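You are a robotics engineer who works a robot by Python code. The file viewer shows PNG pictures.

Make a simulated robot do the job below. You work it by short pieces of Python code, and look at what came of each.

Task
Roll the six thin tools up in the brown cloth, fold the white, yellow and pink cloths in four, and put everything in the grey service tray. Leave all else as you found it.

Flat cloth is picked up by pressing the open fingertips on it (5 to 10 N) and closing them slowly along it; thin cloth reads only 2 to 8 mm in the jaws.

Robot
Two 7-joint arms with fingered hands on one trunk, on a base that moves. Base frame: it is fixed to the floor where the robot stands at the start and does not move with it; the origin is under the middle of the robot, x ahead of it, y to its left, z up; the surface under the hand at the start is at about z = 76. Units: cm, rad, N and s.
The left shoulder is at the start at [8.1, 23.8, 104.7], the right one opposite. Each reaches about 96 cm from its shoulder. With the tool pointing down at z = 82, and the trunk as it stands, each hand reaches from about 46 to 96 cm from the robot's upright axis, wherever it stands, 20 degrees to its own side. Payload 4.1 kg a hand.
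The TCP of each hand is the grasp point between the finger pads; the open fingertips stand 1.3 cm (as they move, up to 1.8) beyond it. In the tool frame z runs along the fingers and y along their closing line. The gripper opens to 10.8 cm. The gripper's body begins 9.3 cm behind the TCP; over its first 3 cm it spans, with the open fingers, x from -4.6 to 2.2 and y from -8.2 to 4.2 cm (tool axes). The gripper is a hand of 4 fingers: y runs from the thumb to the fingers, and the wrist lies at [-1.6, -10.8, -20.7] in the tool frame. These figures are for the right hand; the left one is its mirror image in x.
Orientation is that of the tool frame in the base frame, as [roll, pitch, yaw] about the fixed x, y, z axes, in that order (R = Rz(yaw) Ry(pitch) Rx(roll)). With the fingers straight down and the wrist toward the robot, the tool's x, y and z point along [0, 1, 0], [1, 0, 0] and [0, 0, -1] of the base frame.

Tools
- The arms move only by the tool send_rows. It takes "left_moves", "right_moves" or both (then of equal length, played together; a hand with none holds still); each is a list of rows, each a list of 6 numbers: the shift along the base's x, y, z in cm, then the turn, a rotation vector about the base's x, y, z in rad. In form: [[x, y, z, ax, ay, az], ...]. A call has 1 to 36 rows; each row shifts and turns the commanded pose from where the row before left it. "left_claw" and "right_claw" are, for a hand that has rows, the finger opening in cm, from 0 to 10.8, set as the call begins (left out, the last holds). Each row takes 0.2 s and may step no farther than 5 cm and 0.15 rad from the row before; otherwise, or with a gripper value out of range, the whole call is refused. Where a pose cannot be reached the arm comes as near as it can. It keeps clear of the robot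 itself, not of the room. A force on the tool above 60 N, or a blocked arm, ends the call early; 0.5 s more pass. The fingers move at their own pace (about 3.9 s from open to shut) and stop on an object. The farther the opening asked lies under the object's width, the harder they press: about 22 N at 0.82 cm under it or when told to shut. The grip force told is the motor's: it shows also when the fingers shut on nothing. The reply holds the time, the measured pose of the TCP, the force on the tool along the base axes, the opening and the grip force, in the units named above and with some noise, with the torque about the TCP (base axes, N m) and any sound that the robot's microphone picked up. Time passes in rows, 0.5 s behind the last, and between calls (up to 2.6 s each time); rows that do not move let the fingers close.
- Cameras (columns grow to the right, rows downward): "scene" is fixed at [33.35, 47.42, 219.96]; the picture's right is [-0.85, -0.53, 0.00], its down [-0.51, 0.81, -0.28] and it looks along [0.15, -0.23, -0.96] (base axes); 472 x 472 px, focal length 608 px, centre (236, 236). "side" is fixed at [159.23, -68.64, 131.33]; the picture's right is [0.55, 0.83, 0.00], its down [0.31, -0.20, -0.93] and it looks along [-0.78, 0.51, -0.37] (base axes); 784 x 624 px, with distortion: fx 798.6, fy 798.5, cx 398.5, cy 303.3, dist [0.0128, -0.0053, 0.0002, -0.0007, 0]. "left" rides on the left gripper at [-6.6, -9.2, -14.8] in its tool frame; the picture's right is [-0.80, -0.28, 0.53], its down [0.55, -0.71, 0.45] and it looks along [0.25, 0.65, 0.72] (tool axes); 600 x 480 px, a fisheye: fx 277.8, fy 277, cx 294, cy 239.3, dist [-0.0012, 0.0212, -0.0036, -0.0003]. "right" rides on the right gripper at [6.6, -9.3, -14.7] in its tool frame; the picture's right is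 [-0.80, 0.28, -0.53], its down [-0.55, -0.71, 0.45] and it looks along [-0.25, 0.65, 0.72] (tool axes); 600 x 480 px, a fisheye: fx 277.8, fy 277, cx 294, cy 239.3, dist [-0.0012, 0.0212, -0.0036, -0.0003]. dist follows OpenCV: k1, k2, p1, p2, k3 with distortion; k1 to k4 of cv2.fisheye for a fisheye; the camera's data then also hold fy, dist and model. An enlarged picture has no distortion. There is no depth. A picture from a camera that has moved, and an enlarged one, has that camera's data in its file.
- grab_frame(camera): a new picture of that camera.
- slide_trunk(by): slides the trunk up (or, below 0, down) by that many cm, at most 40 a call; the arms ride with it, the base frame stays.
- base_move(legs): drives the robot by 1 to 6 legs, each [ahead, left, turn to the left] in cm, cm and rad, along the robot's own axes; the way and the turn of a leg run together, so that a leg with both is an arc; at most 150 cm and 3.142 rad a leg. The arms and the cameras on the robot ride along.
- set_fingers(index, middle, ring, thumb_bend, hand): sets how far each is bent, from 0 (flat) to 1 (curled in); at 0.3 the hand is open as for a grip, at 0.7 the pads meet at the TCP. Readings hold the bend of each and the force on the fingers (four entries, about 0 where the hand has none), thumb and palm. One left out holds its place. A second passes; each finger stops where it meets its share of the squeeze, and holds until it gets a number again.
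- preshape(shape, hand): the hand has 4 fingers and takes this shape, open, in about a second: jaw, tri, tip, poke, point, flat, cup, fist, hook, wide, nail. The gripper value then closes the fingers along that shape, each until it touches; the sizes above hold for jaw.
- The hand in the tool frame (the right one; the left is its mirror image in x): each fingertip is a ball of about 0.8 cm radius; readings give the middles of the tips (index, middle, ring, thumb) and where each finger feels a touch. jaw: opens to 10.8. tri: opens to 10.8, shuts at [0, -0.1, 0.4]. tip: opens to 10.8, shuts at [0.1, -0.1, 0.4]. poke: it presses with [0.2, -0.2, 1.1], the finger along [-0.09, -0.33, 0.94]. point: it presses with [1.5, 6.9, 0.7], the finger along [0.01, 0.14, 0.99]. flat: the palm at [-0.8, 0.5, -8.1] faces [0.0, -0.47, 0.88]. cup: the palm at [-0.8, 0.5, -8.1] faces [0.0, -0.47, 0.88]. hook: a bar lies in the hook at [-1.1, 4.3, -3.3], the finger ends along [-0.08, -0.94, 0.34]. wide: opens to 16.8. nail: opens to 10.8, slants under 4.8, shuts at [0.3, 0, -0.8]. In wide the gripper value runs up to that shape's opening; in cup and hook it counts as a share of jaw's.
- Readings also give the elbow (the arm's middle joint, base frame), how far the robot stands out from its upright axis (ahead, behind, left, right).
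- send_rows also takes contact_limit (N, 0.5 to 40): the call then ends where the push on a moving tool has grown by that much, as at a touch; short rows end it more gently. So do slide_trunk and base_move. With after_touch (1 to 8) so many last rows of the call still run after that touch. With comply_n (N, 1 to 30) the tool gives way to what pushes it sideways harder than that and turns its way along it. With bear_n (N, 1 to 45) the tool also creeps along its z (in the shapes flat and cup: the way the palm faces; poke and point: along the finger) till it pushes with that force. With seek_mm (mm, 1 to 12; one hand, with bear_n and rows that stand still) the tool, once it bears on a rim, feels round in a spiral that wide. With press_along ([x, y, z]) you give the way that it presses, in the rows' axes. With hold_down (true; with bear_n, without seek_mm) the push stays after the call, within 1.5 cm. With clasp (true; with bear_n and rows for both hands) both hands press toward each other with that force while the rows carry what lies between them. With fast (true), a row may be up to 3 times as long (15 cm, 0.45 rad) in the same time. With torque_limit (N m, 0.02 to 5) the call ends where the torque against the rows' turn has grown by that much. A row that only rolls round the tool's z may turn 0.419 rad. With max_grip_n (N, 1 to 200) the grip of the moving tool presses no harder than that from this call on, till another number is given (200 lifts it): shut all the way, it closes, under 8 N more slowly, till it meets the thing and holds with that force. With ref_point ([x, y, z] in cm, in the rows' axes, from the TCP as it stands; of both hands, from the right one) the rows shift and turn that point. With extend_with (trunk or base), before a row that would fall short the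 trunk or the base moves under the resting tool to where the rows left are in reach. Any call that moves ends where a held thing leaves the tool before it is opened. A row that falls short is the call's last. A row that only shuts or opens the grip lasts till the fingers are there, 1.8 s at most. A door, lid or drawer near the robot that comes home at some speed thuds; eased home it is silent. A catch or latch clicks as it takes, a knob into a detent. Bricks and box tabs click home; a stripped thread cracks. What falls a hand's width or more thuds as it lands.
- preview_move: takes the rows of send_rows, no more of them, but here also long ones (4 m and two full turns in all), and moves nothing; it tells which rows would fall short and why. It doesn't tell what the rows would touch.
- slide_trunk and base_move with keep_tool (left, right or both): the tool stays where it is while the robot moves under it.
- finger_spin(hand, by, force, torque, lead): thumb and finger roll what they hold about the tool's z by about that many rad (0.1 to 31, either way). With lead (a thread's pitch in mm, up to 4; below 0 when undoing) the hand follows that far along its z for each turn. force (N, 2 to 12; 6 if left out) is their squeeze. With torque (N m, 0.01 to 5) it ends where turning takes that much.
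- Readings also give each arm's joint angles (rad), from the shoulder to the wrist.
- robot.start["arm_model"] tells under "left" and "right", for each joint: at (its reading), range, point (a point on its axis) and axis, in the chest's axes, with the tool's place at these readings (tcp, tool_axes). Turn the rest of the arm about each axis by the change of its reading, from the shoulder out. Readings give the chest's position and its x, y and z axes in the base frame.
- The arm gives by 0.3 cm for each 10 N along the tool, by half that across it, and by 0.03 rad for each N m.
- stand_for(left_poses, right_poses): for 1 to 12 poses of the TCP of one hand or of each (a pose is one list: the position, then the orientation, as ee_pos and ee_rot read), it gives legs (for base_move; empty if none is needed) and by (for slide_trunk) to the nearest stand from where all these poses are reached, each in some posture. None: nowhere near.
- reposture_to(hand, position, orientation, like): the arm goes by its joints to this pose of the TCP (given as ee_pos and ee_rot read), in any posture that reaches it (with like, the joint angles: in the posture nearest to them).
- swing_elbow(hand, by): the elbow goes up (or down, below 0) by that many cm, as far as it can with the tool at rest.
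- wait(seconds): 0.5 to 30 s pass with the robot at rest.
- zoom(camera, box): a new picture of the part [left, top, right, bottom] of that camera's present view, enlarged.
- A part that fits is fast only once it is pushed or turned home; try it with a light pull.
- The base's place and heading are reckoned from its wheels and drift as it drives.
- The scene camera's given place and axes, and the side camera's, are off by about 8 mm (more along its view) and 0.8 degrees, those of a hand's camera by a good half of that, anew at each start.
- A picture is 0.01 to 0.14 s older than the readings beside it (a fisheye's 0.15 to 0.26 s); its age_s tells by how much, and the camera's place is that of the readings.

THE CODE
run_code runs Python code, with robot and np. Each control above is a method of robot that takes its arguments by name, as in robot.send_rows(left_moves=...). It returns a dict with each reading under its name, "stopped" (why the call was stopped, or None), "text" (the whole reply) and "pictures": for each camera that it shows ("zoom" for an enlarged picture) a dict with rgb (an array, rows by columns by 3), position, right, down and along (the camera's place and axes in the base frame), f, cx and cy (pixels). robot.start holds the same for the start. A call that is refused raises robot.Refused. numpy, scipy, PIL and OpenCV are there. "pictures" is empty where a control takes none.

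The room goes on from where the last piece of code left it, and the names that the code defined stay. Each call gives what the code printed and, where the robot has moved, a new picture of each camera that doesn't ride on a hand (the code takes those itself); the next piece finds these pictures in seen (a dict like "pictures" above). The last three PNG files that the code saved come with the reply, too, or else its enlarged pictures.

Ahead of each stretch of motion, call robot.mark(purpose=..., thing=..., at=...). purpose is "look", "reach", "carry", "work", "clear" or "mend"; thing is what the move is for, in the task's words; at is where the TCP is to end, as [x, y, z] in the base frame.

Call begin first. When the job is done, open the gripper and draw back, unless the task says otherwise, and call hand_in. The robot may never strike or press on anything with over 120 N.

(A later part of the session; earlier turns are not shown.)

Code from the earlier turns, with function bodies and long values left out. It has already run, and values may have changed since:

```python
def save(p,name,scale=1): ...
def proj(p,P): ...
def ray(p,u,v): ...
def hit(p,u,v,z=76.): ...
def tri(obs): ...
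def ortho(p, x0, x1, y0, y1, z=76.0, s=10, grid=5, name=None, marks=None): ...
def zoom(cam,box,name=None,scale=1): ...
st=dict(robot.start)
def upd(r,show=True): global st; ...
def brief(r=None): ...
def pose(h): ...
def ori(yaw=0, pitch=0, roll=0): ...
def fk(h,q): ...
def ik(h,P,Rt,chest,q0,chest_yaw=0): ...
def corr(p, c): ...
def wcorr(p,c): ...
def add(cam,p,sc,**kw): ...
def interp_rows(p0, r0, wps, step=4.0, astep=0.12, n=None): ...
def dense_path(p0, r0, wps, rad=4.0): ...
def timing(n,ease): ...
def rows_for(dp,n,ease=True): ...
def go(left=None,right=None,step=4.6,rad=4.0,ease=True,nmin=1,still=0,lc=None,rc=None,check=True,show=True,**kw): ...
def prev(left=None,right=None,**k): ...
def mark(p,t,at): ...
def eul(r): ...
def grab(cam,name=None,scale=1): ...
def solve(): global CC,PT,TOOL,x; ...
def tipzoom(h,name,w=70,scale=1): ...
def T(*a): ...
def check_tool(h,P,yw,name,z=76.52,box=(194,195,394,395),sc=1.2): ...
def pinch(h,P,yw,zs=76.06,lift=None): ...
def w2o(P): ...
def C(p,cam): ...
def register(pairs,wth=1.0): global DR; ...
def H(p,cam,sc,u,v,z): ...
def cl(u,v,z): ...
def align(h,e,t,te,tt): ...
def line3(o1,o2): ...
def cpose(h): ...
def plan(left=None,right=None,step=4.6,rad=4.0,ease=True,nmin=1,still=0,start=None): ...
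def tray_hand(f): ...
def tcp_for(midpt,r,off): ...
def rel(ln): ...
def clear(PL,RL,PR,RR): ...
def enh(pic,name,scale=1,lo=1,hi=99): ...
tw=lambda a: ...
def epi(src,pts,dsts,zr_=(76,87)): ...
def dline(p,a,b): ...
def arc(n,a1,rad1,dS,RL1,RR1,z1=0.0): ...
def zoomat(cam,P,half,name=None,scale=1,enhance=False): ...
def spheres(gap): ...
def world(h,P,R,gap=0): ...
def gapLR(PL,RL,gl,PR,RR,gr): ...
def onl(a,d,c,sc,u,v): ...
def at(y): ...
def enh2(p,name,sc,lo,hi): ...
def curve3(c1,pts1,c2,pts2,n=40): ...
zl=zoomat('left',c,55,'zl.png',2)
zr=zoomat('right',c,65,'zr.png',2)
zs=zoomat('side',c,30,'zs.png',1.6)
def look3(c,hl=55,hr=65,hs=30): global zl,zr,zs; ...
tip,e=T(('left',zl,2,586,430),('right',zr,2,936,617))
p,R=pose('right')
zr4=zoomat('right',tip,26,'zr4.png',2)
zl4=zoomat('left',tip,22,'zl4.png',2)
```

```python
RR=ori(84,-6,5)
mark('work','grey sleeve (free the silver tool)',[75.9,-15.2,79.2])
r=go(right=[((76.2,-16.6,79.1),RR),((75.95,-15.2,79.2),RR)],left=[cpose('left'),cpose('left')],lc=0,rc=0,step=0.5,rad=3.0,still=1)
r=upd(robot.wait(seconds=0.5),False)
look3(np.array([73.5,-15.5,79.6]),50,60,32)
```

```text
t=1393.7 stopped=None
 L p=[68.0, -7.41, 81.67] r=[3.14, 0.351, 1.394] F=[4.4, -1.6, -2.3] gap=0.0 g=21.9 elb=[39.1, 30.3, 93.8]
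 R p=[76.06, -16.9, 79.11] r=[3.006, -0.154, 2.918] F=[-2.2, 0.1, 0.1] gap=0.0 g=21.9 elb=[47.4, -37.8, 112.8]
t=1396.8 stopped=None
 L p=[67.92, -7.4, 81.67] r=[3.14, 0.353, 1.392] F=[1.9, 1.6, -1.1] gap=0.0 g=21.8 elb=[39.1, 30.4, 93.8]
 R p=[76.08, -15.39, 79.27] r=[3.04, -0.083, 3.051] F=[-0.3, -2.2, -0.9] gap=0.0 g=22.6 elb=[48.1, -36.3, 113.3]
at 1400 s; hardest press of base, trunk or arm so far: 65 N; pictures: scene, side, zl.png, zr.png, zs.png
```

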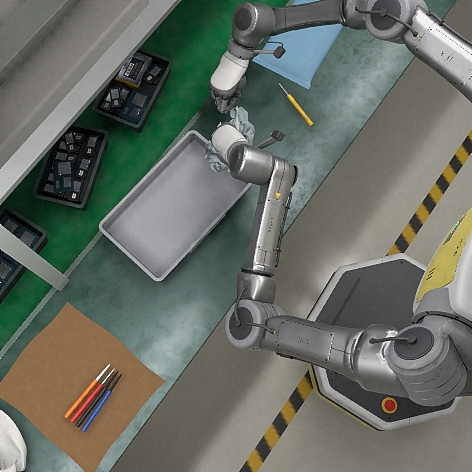

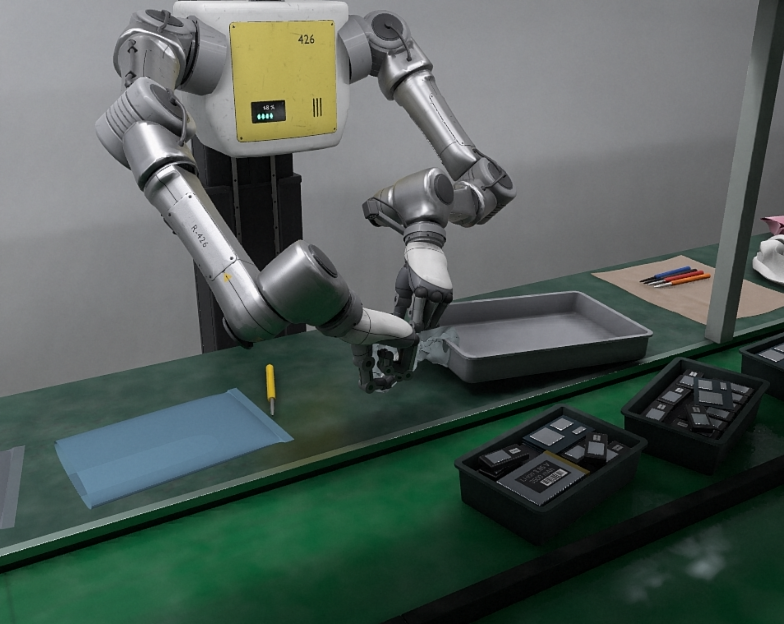

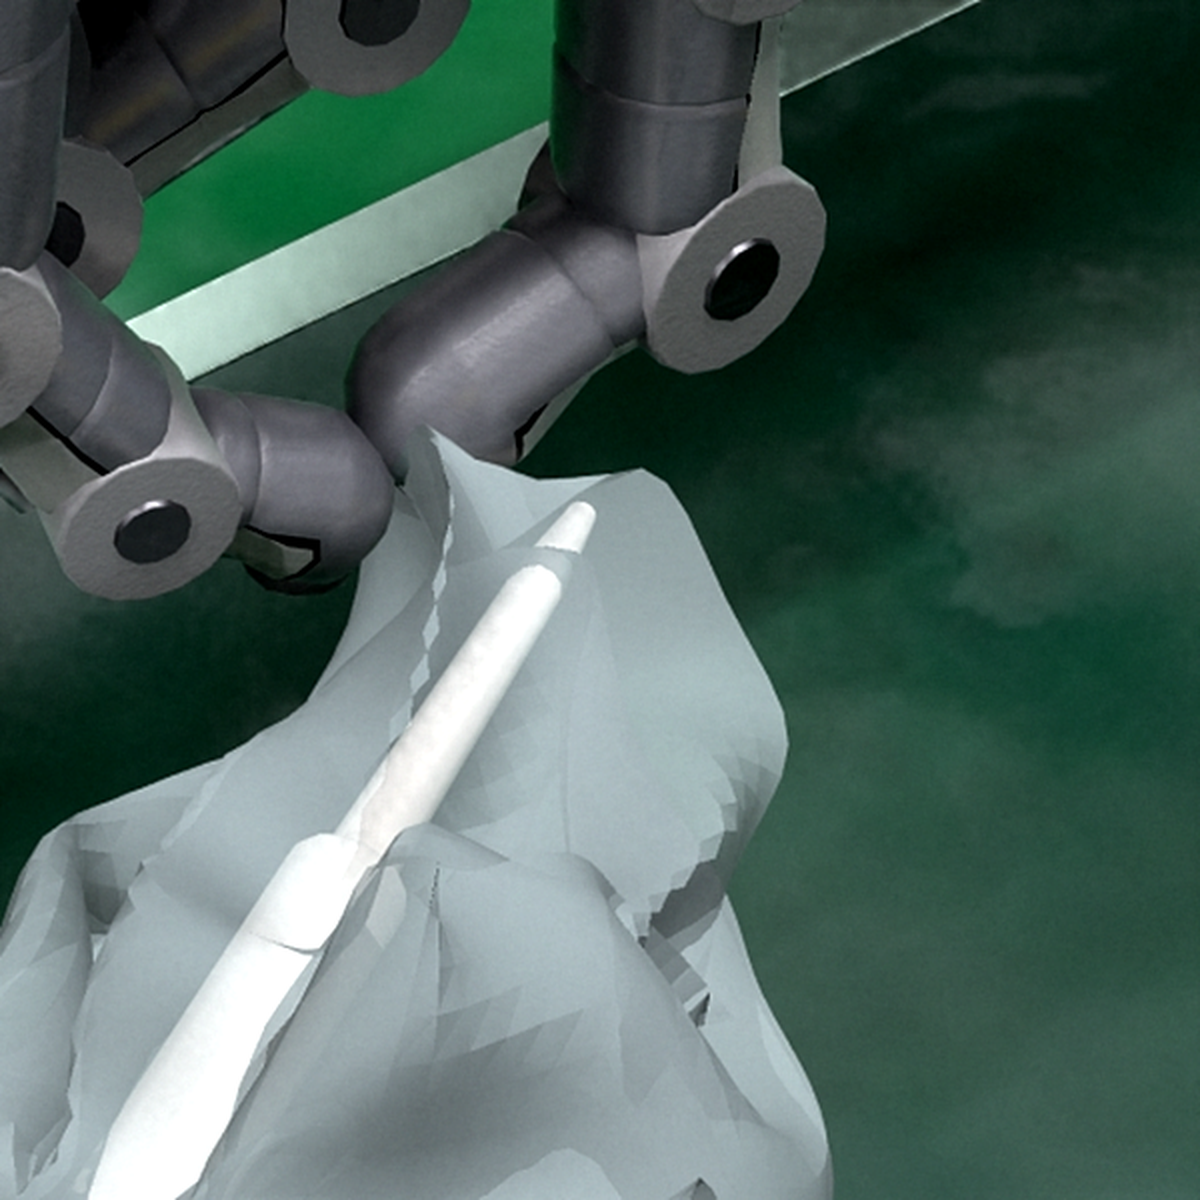

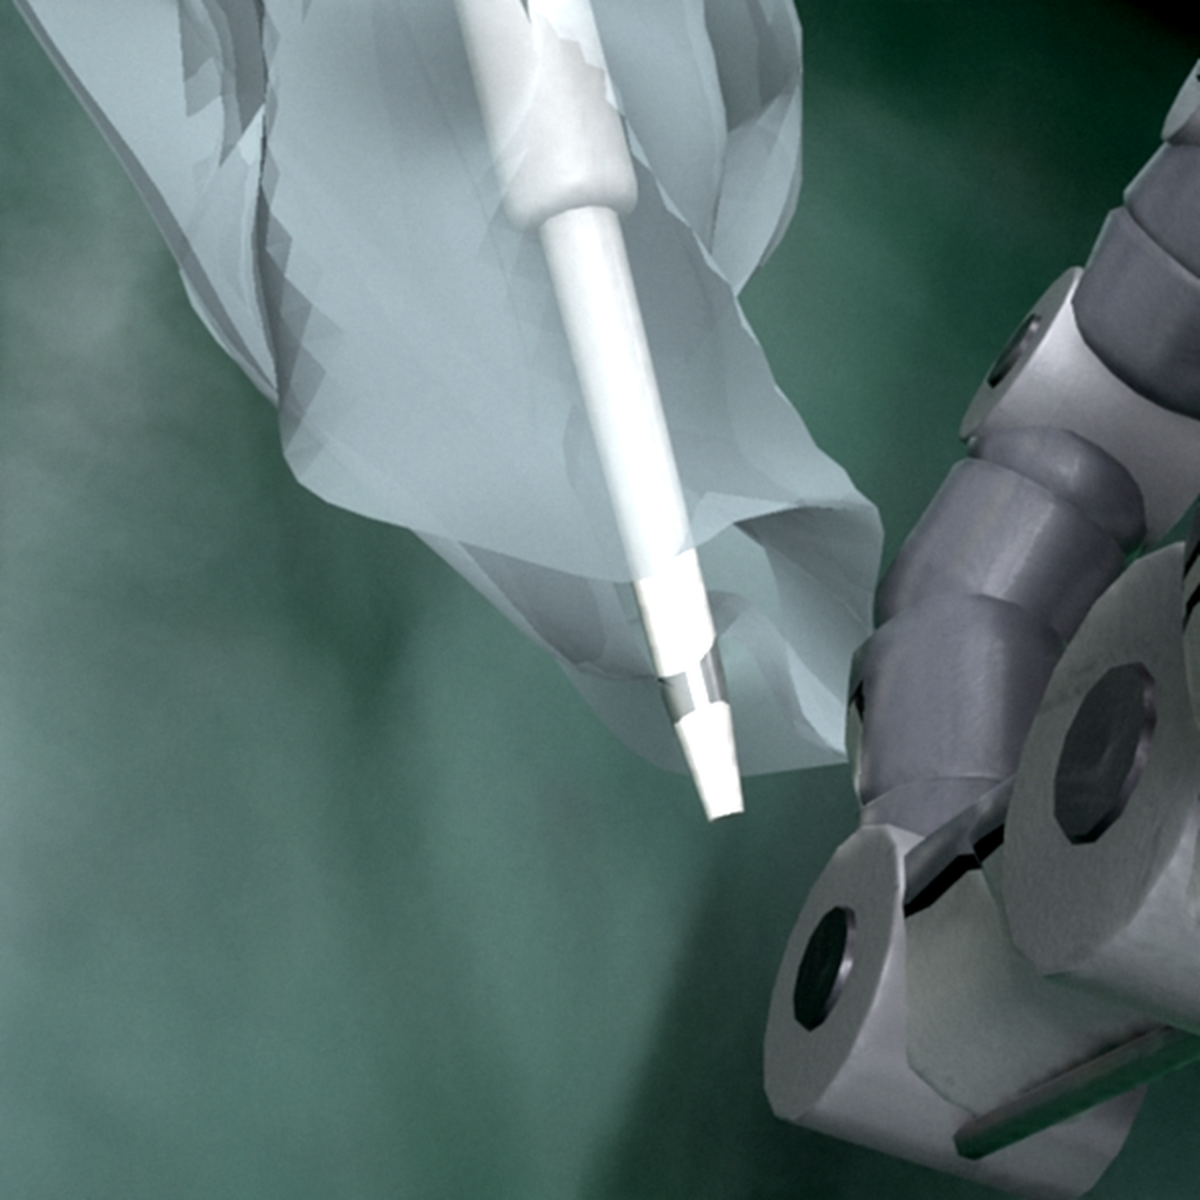

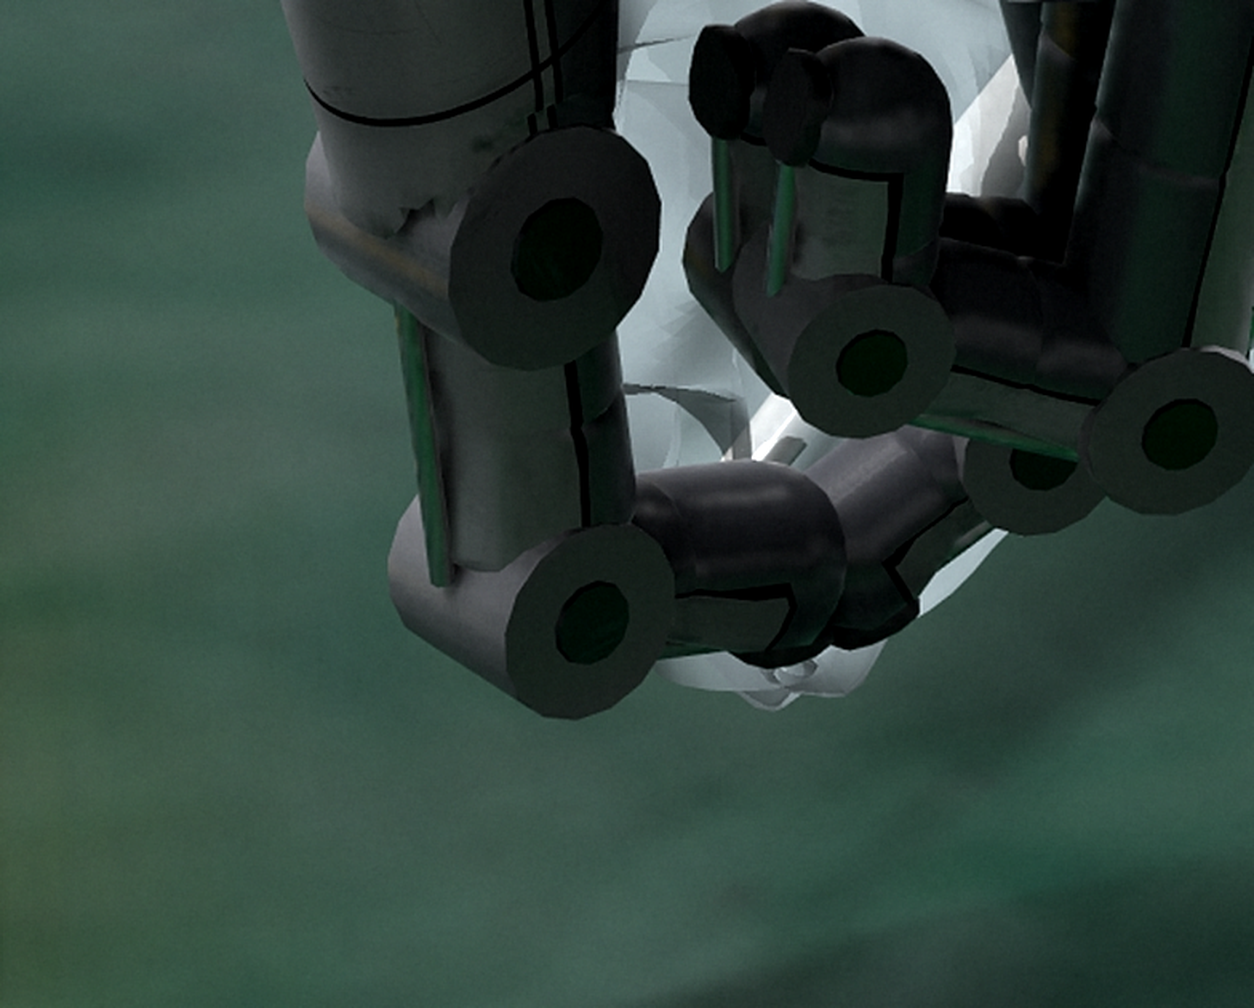

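```python
tip,e=T(('left',zl,2,586,505),('right',zr,2,727,817)); sh,e2=T(('left',zl,2,350,850),('right',zr,2,577,215)); print(tip,e,sh,e2)
b=(sh-tip)/np.linalg.norm(sh-tip); print(b)
PR=cpose('right')[0]+b*2.8+[0.35,0.2,-0.2]; print(PR,gapLR(*pose('left'),0,PR,ori(84,-10,5),0))
mark('work','grey sleeve (free the silver tool)',list(PR))
r=go(right=[(PR,ori(84,-10,5))],left=[cpose('left')],lc=0,rc=0,step=0.5,still=1)
r=upd(robot.wait(seconds=0.5),False)
look3(np.array([73,-14.5,79.8]),55,70,32)
```

```text
[ 74.82 -16.64  79.17] [0.08 0.08] [ 72.33 -12.87  79.8 ] [0.1 0.1]
[-0.54583873  0.82643053  0.13810378]
[ 74.89165155 -12.85599451  79.45669057] (2.3, 2, 2)
t=1402.0 stopped=None
 L p=[67.9, -7.39, 81.69] r=[3.14, 0.353, 1.392] F=[0.1, 2.9, -0.8] gap=0.0 g=22.3 elb=[39.1, 30.4, 93.8]
 R p=[74.82, -12.96, 79.42] r=[2.97, -0.088, 3.049] F=[2.6, -3.8, -0.9] gap=0.0 g=22.0 elb=[47.6, -37.3, 113.1]
at 1405 s; hardest press of base, trunk or arm so far: 65 N; pictures: scene, side, zl.png, zr.png, zs.png
```

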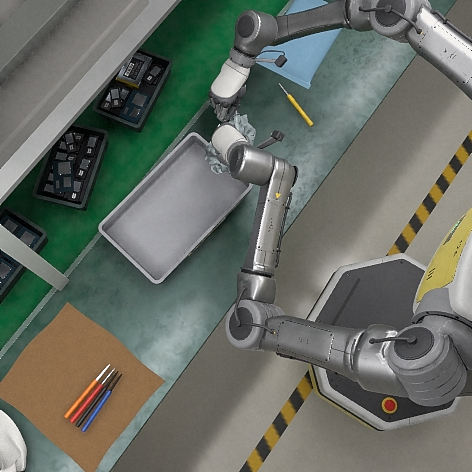

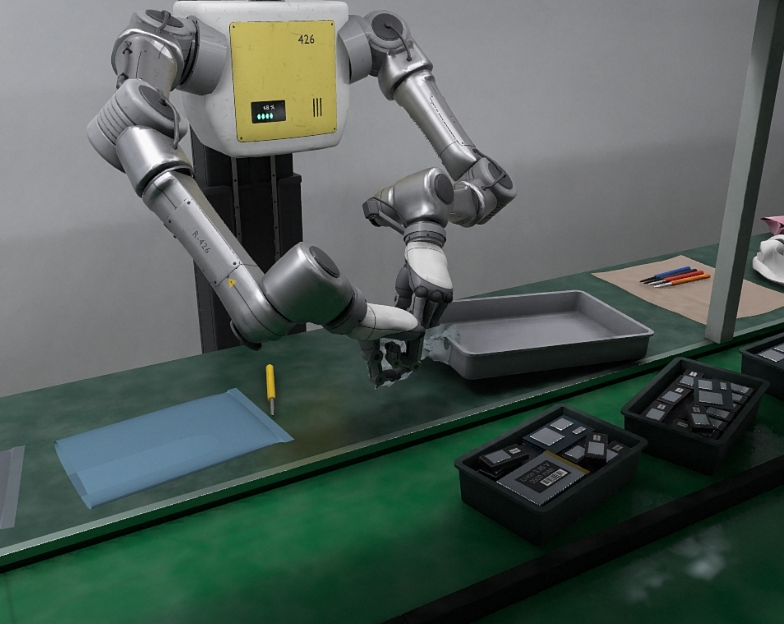

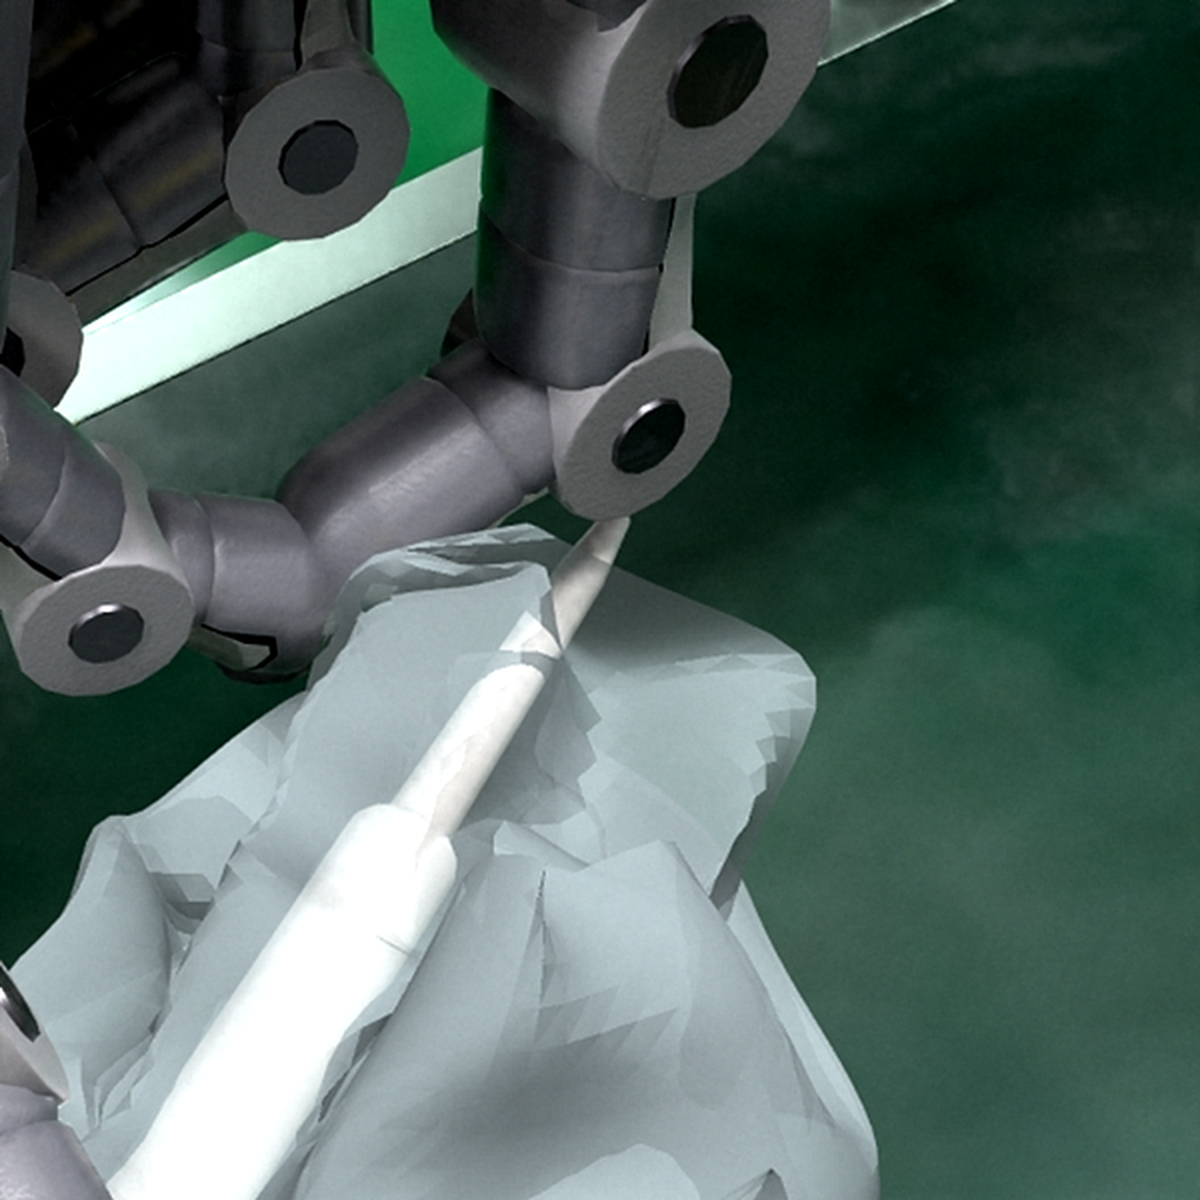

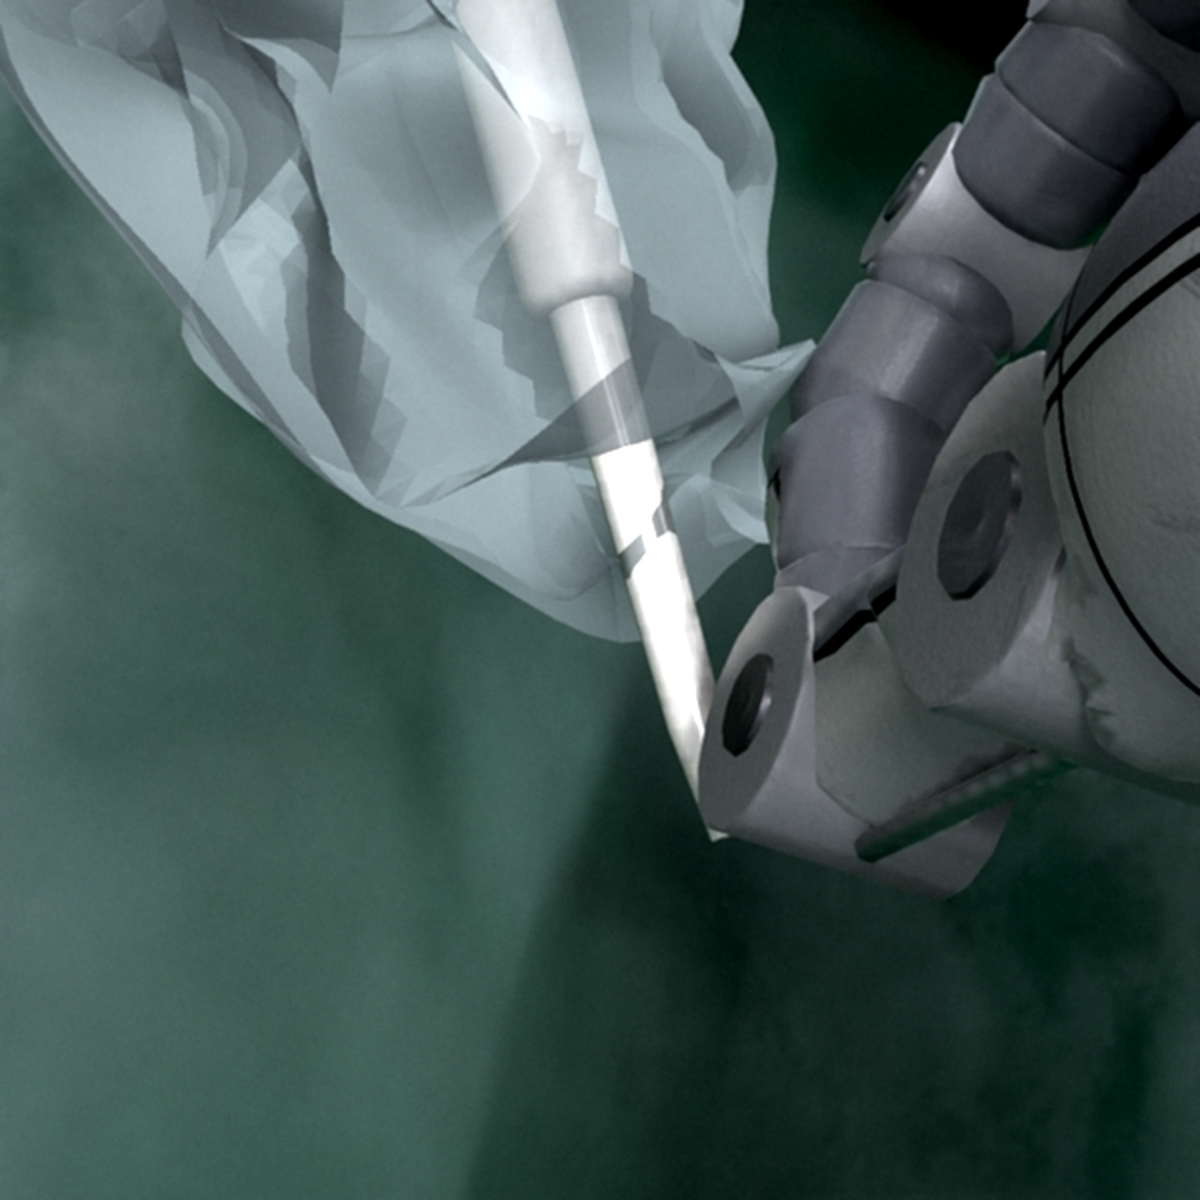

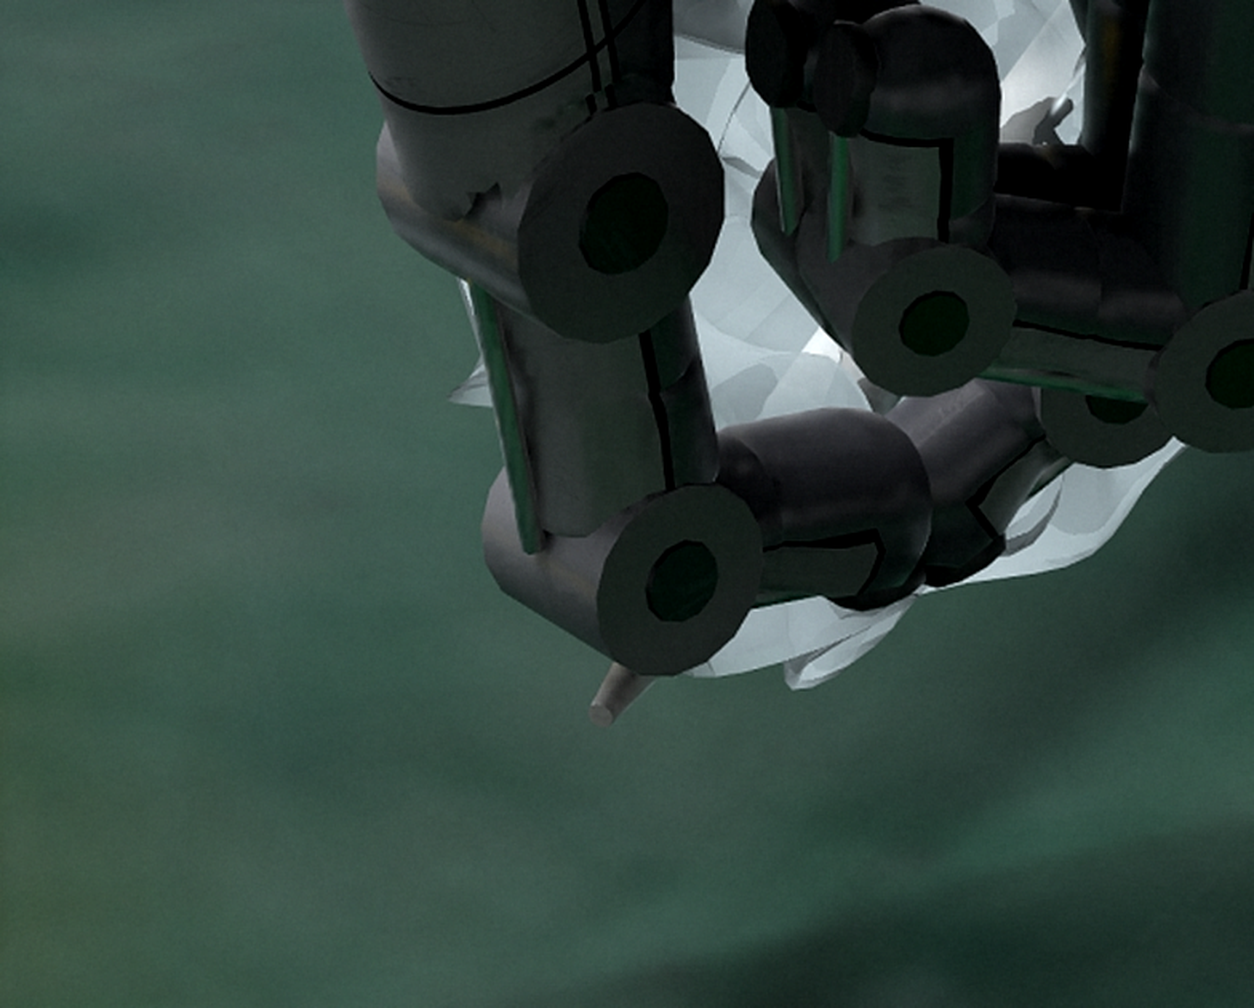

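```python
tip,e=T(('right',zr,2,728,835),('side',zs,1.6,601,713)); sh,e2=T(('left',zl,2,412,825),('right',zr,2,582,303)); print(tip,e,sh,e2)
b=(sh-tip)/np.linalg.norm(sh-tip); c=tip+b*2.2
zr4=zoomat('right',c,28,'zr4.png',2); enh2(zr4,'zr4.png',2,60,255)
zl4=zoomat('left',c,24,'zl4.png',2); enh2(zl4,'zl4.png',2,70,255)
for s in(0,1,2,2.5,3): print(s,(np.array(proj(C(zl4,'left'),tip+b*s))*2).round(),(np.array(proj(C(zr4,'right'),tip+b*s))*2).round())
```

```text
[ 74.57 -15.94  78.91] [0.06 0.06] [ 72.01 -12.34  79.66] [0.01 0.01]
0 [745. 389.] [ 791. 1159.]
1 [680. 491.] [714. 893.]
2 [613. 599.] [641. 639.]
2.5 [577. 654.] [605. 515.]
3 [541. 711.] [570. 393.]
at 1409 s; hardest press of base, trunk or arm so far: 65 N; pictures: zr4.png, zl4.png
```

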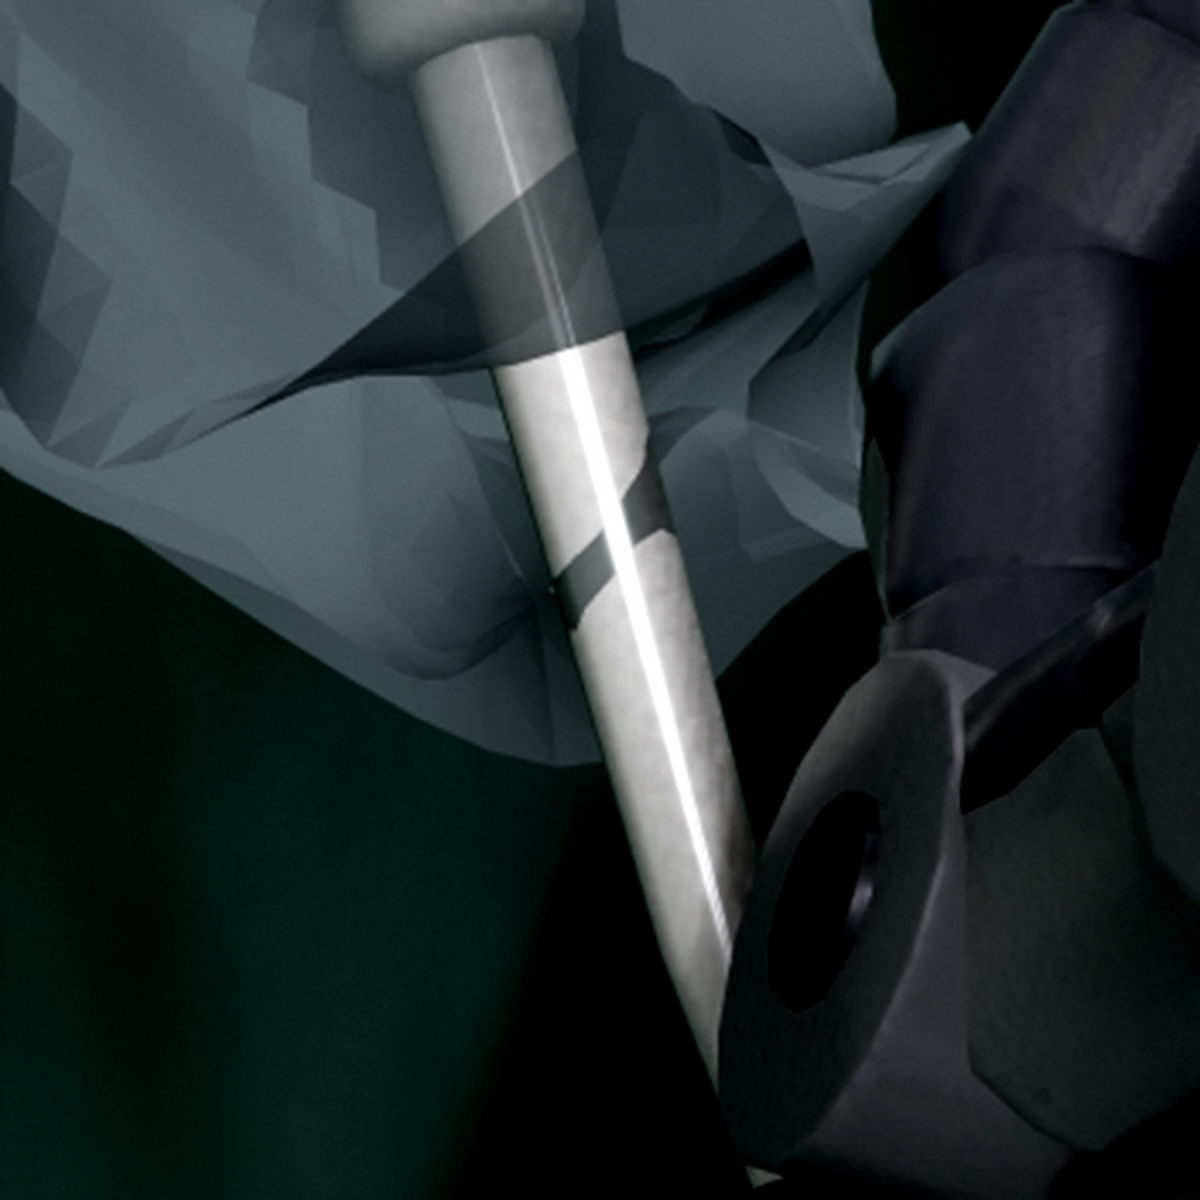

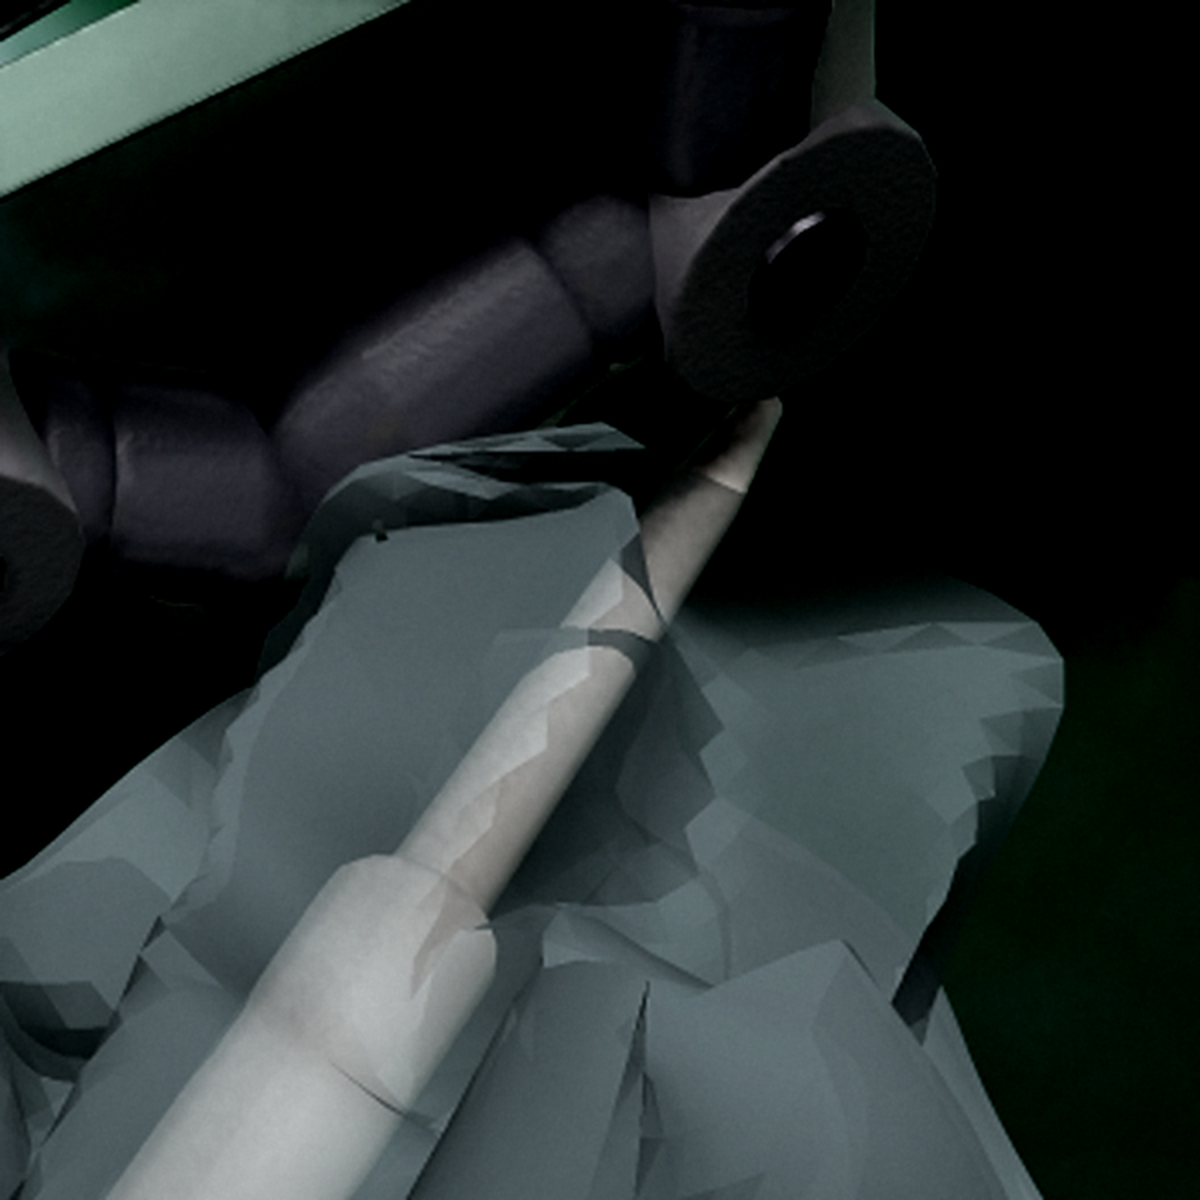

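```python
mark('mend','grey sleeve (hem over the shaft)',[76.5,-16.1,78.2])
r=go(right=[((76.0,-14.9,79.1),ori(84,-6,5)),((76.5,-16.1,78.2),ori(82,-6,5))],left=[cpose('left'),cpose('left')],lc=0,rc=0,step=0.5,still=1)
r=upd(robot.wait(seconds=0.5),False)
c=np.array([74.6,-15.6,78.8])
zr=zoomat('right',c,42,'zr.png',2); enh2(zr,'zr.png',2,50,230)
zl=zoomat('left',c,32,'zl.png',2); enh2(zl,'zl.png',2,60,220)
```

```text
t=1411.7 stopped=None
 L p=[67.95, -7.46, 81.64] r=[3.14, 0.353, 1.392] F=[3.3, -0.1, -1.4] gap=0.0 g=22.4 elb=[39.1, 30.3, 93.8]
 R p=[76.49, -16.02, 78.18] r=[3.033, -0.085, 3.015] F=[-1.6, 0.2, 0.3] gap=0.0 g=22.6 elb=[47.8, -36.3, 112.1]
at 1413 s; hardest press of base, trunk or arm so far: 65 N; pictures: scene, side, zr.png, zl.png
```

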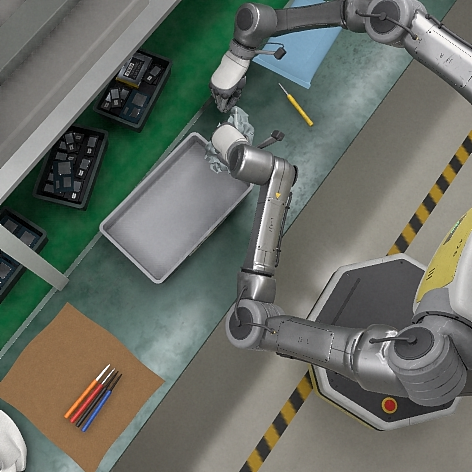

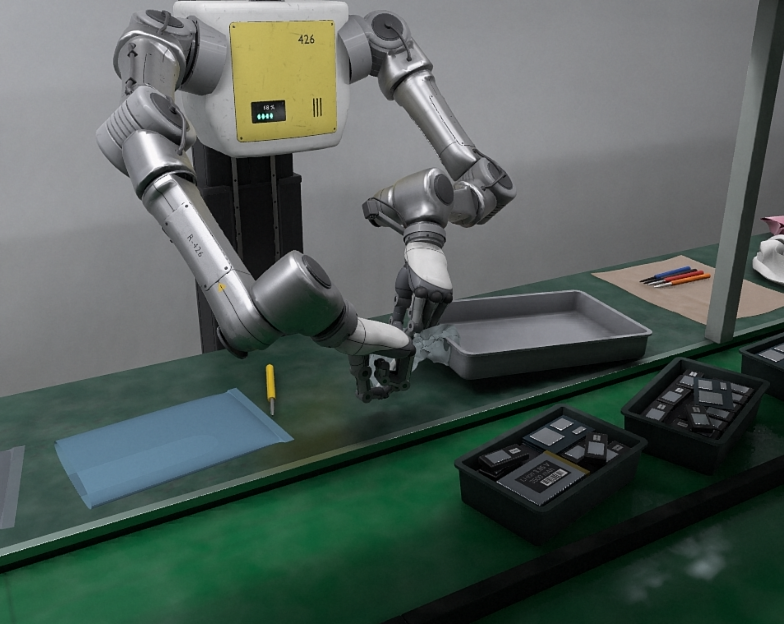

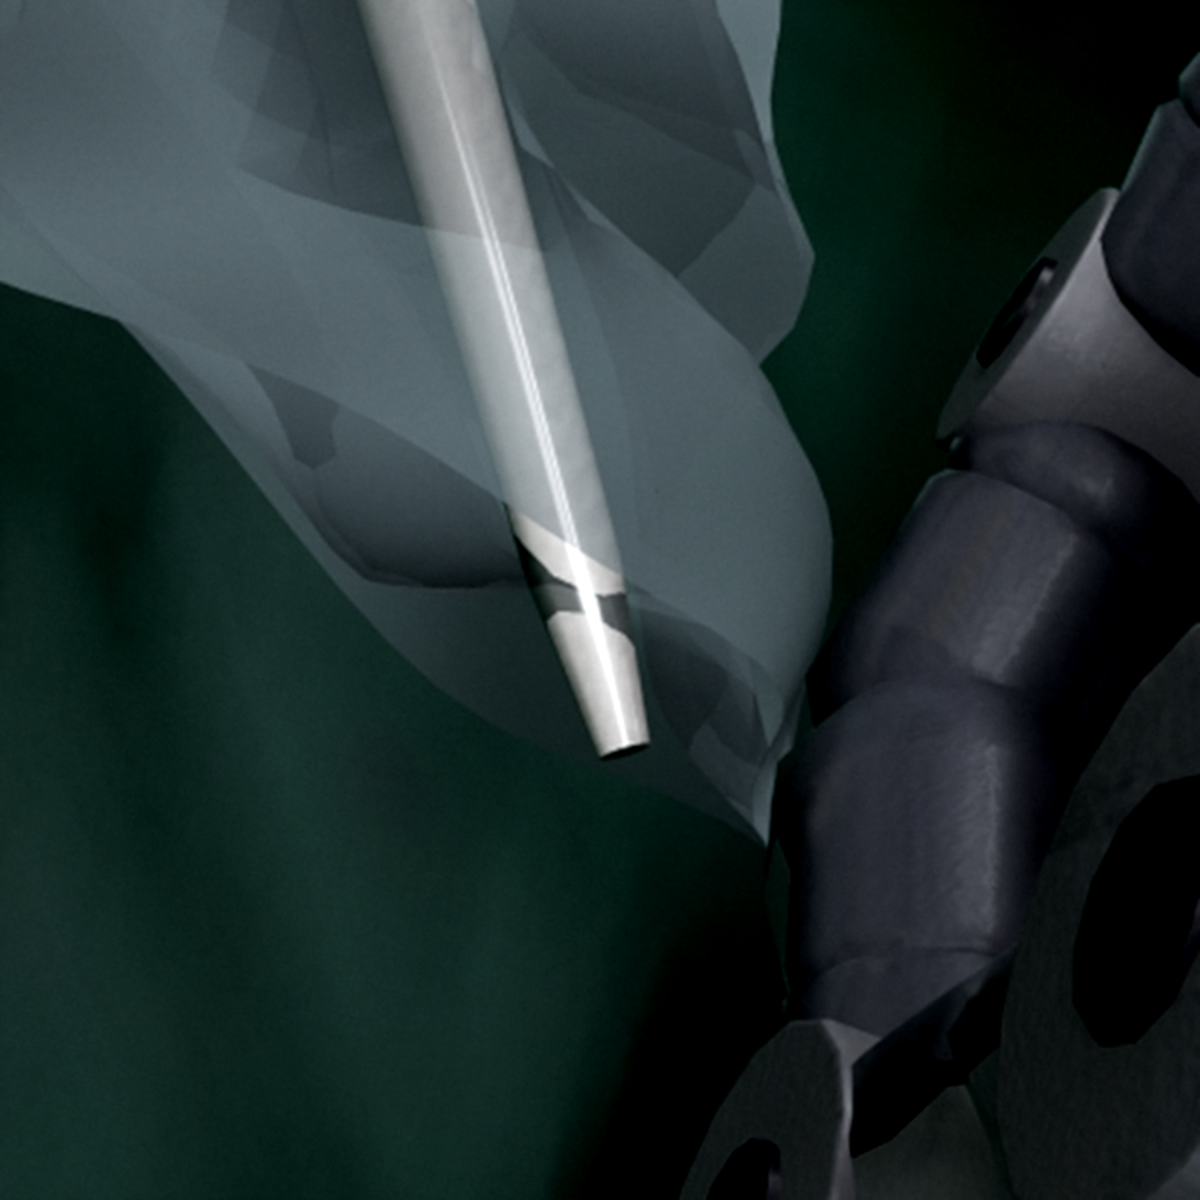

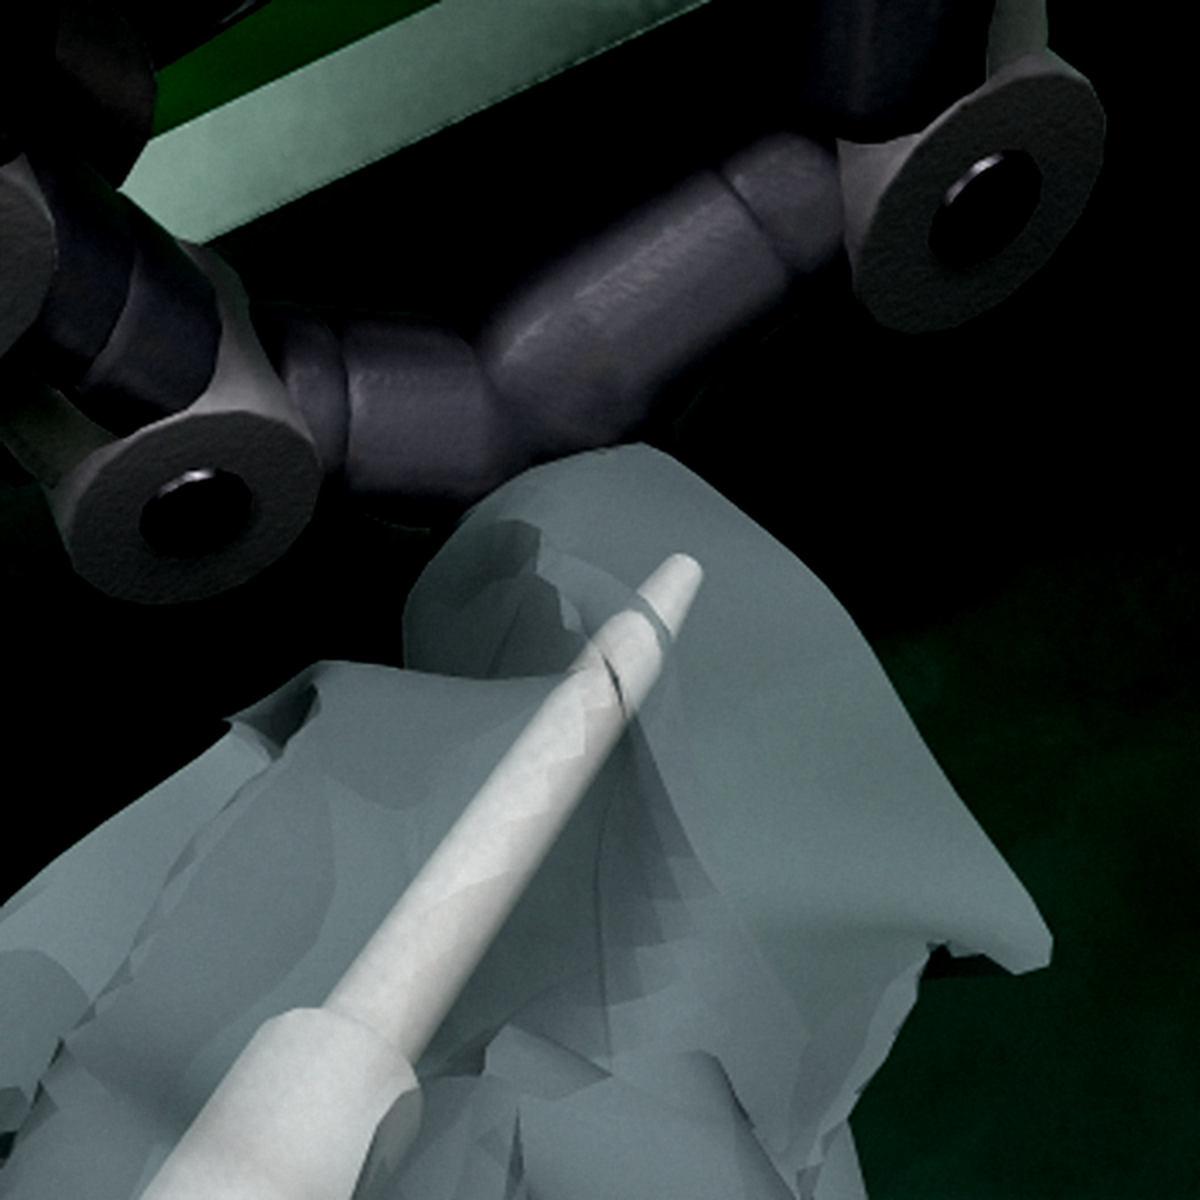

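```python
tip,e=T(('left',zl,2,687,563),('right',zr,2,625,750)); print('tip',tip,e, np.linalg.norm((tip-pose('left')[0])[:2]))
print('lip')
LE=curve3(('left',zl,2),[(560,550),(620,580),(680,690),(690,800),(720,890)],('right',zr,2),np.array([(765,845),(660,790),(550,755),(430,680),(300,540),(120,320)],float),15)
print('top')
TE=curve3(('left',zl,2),[(470,510),(640,445),(800,560),(880,660),(1050,940)],('right',zr,2),np.array([(830,560),(790,720),(765,680),(630,590),(500,500),(330,400),(120,320),(0,283)],float),15)
p,R=pose('right'); print((p+R.apply(st['right_fingertips'])).round(2))
zs=zoomat('side',c,24,'zs.png',1.6); enh2(zs,'zs.png',1.6,0,150)
pr=grab('right'); zr5=zoomat('right',c,80,'zr5.png',2); enh2(zr5,'zr5.png',2,20,200)
```

```text
tip [ 74.82 -16.35  78.64] [0.03 0.03] 11.233378832746627
lip
(560, 550) [ 75.82 -16.11  78.06] [0. 0.] [758. 841.]
(620, 580) [ 75.25 -16.17  78.22] [0. 0.] [668. 794.]
(680, 690) [ 74.46 -16.05  78.02] [0. 0.] [507. 728.]
(690, 800) [ 73.85 -15.69  77.83] [0. 0.] [393. 640.]
(720, 890) [ 73.07 -15.38  77.99] [0. 0.] [274. 509.]
top
(470, 510) [ 75.44 -15.35  79.22] [0.01 0.01] [827. 571.]
(640, 445) [ 75.03 -16.26  79.48] [0. 0.] [746. 667.]
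(800, 560) [ 73.42 -16.24  79.86] [0.01 0.01] [464. 479.]
(880, 660) [ 72.55 -16.15  79.86] [0.01 0.01] [285. 383.]
(1050, 940) [ 71.14 -15.95  79.24] [0.24 0.24] [  0. 283.]
[[ 76.25 -15.58  78.96]
 [ 77.84 -17.18  84.47]
 [ 79.63 -17.72  84.95]
 [ 76.27 -16.54  79.08]]
at 1418 s; hardest press of base, trunk or arm so far: 65 N; pictures: zs.png, zr5.png
```

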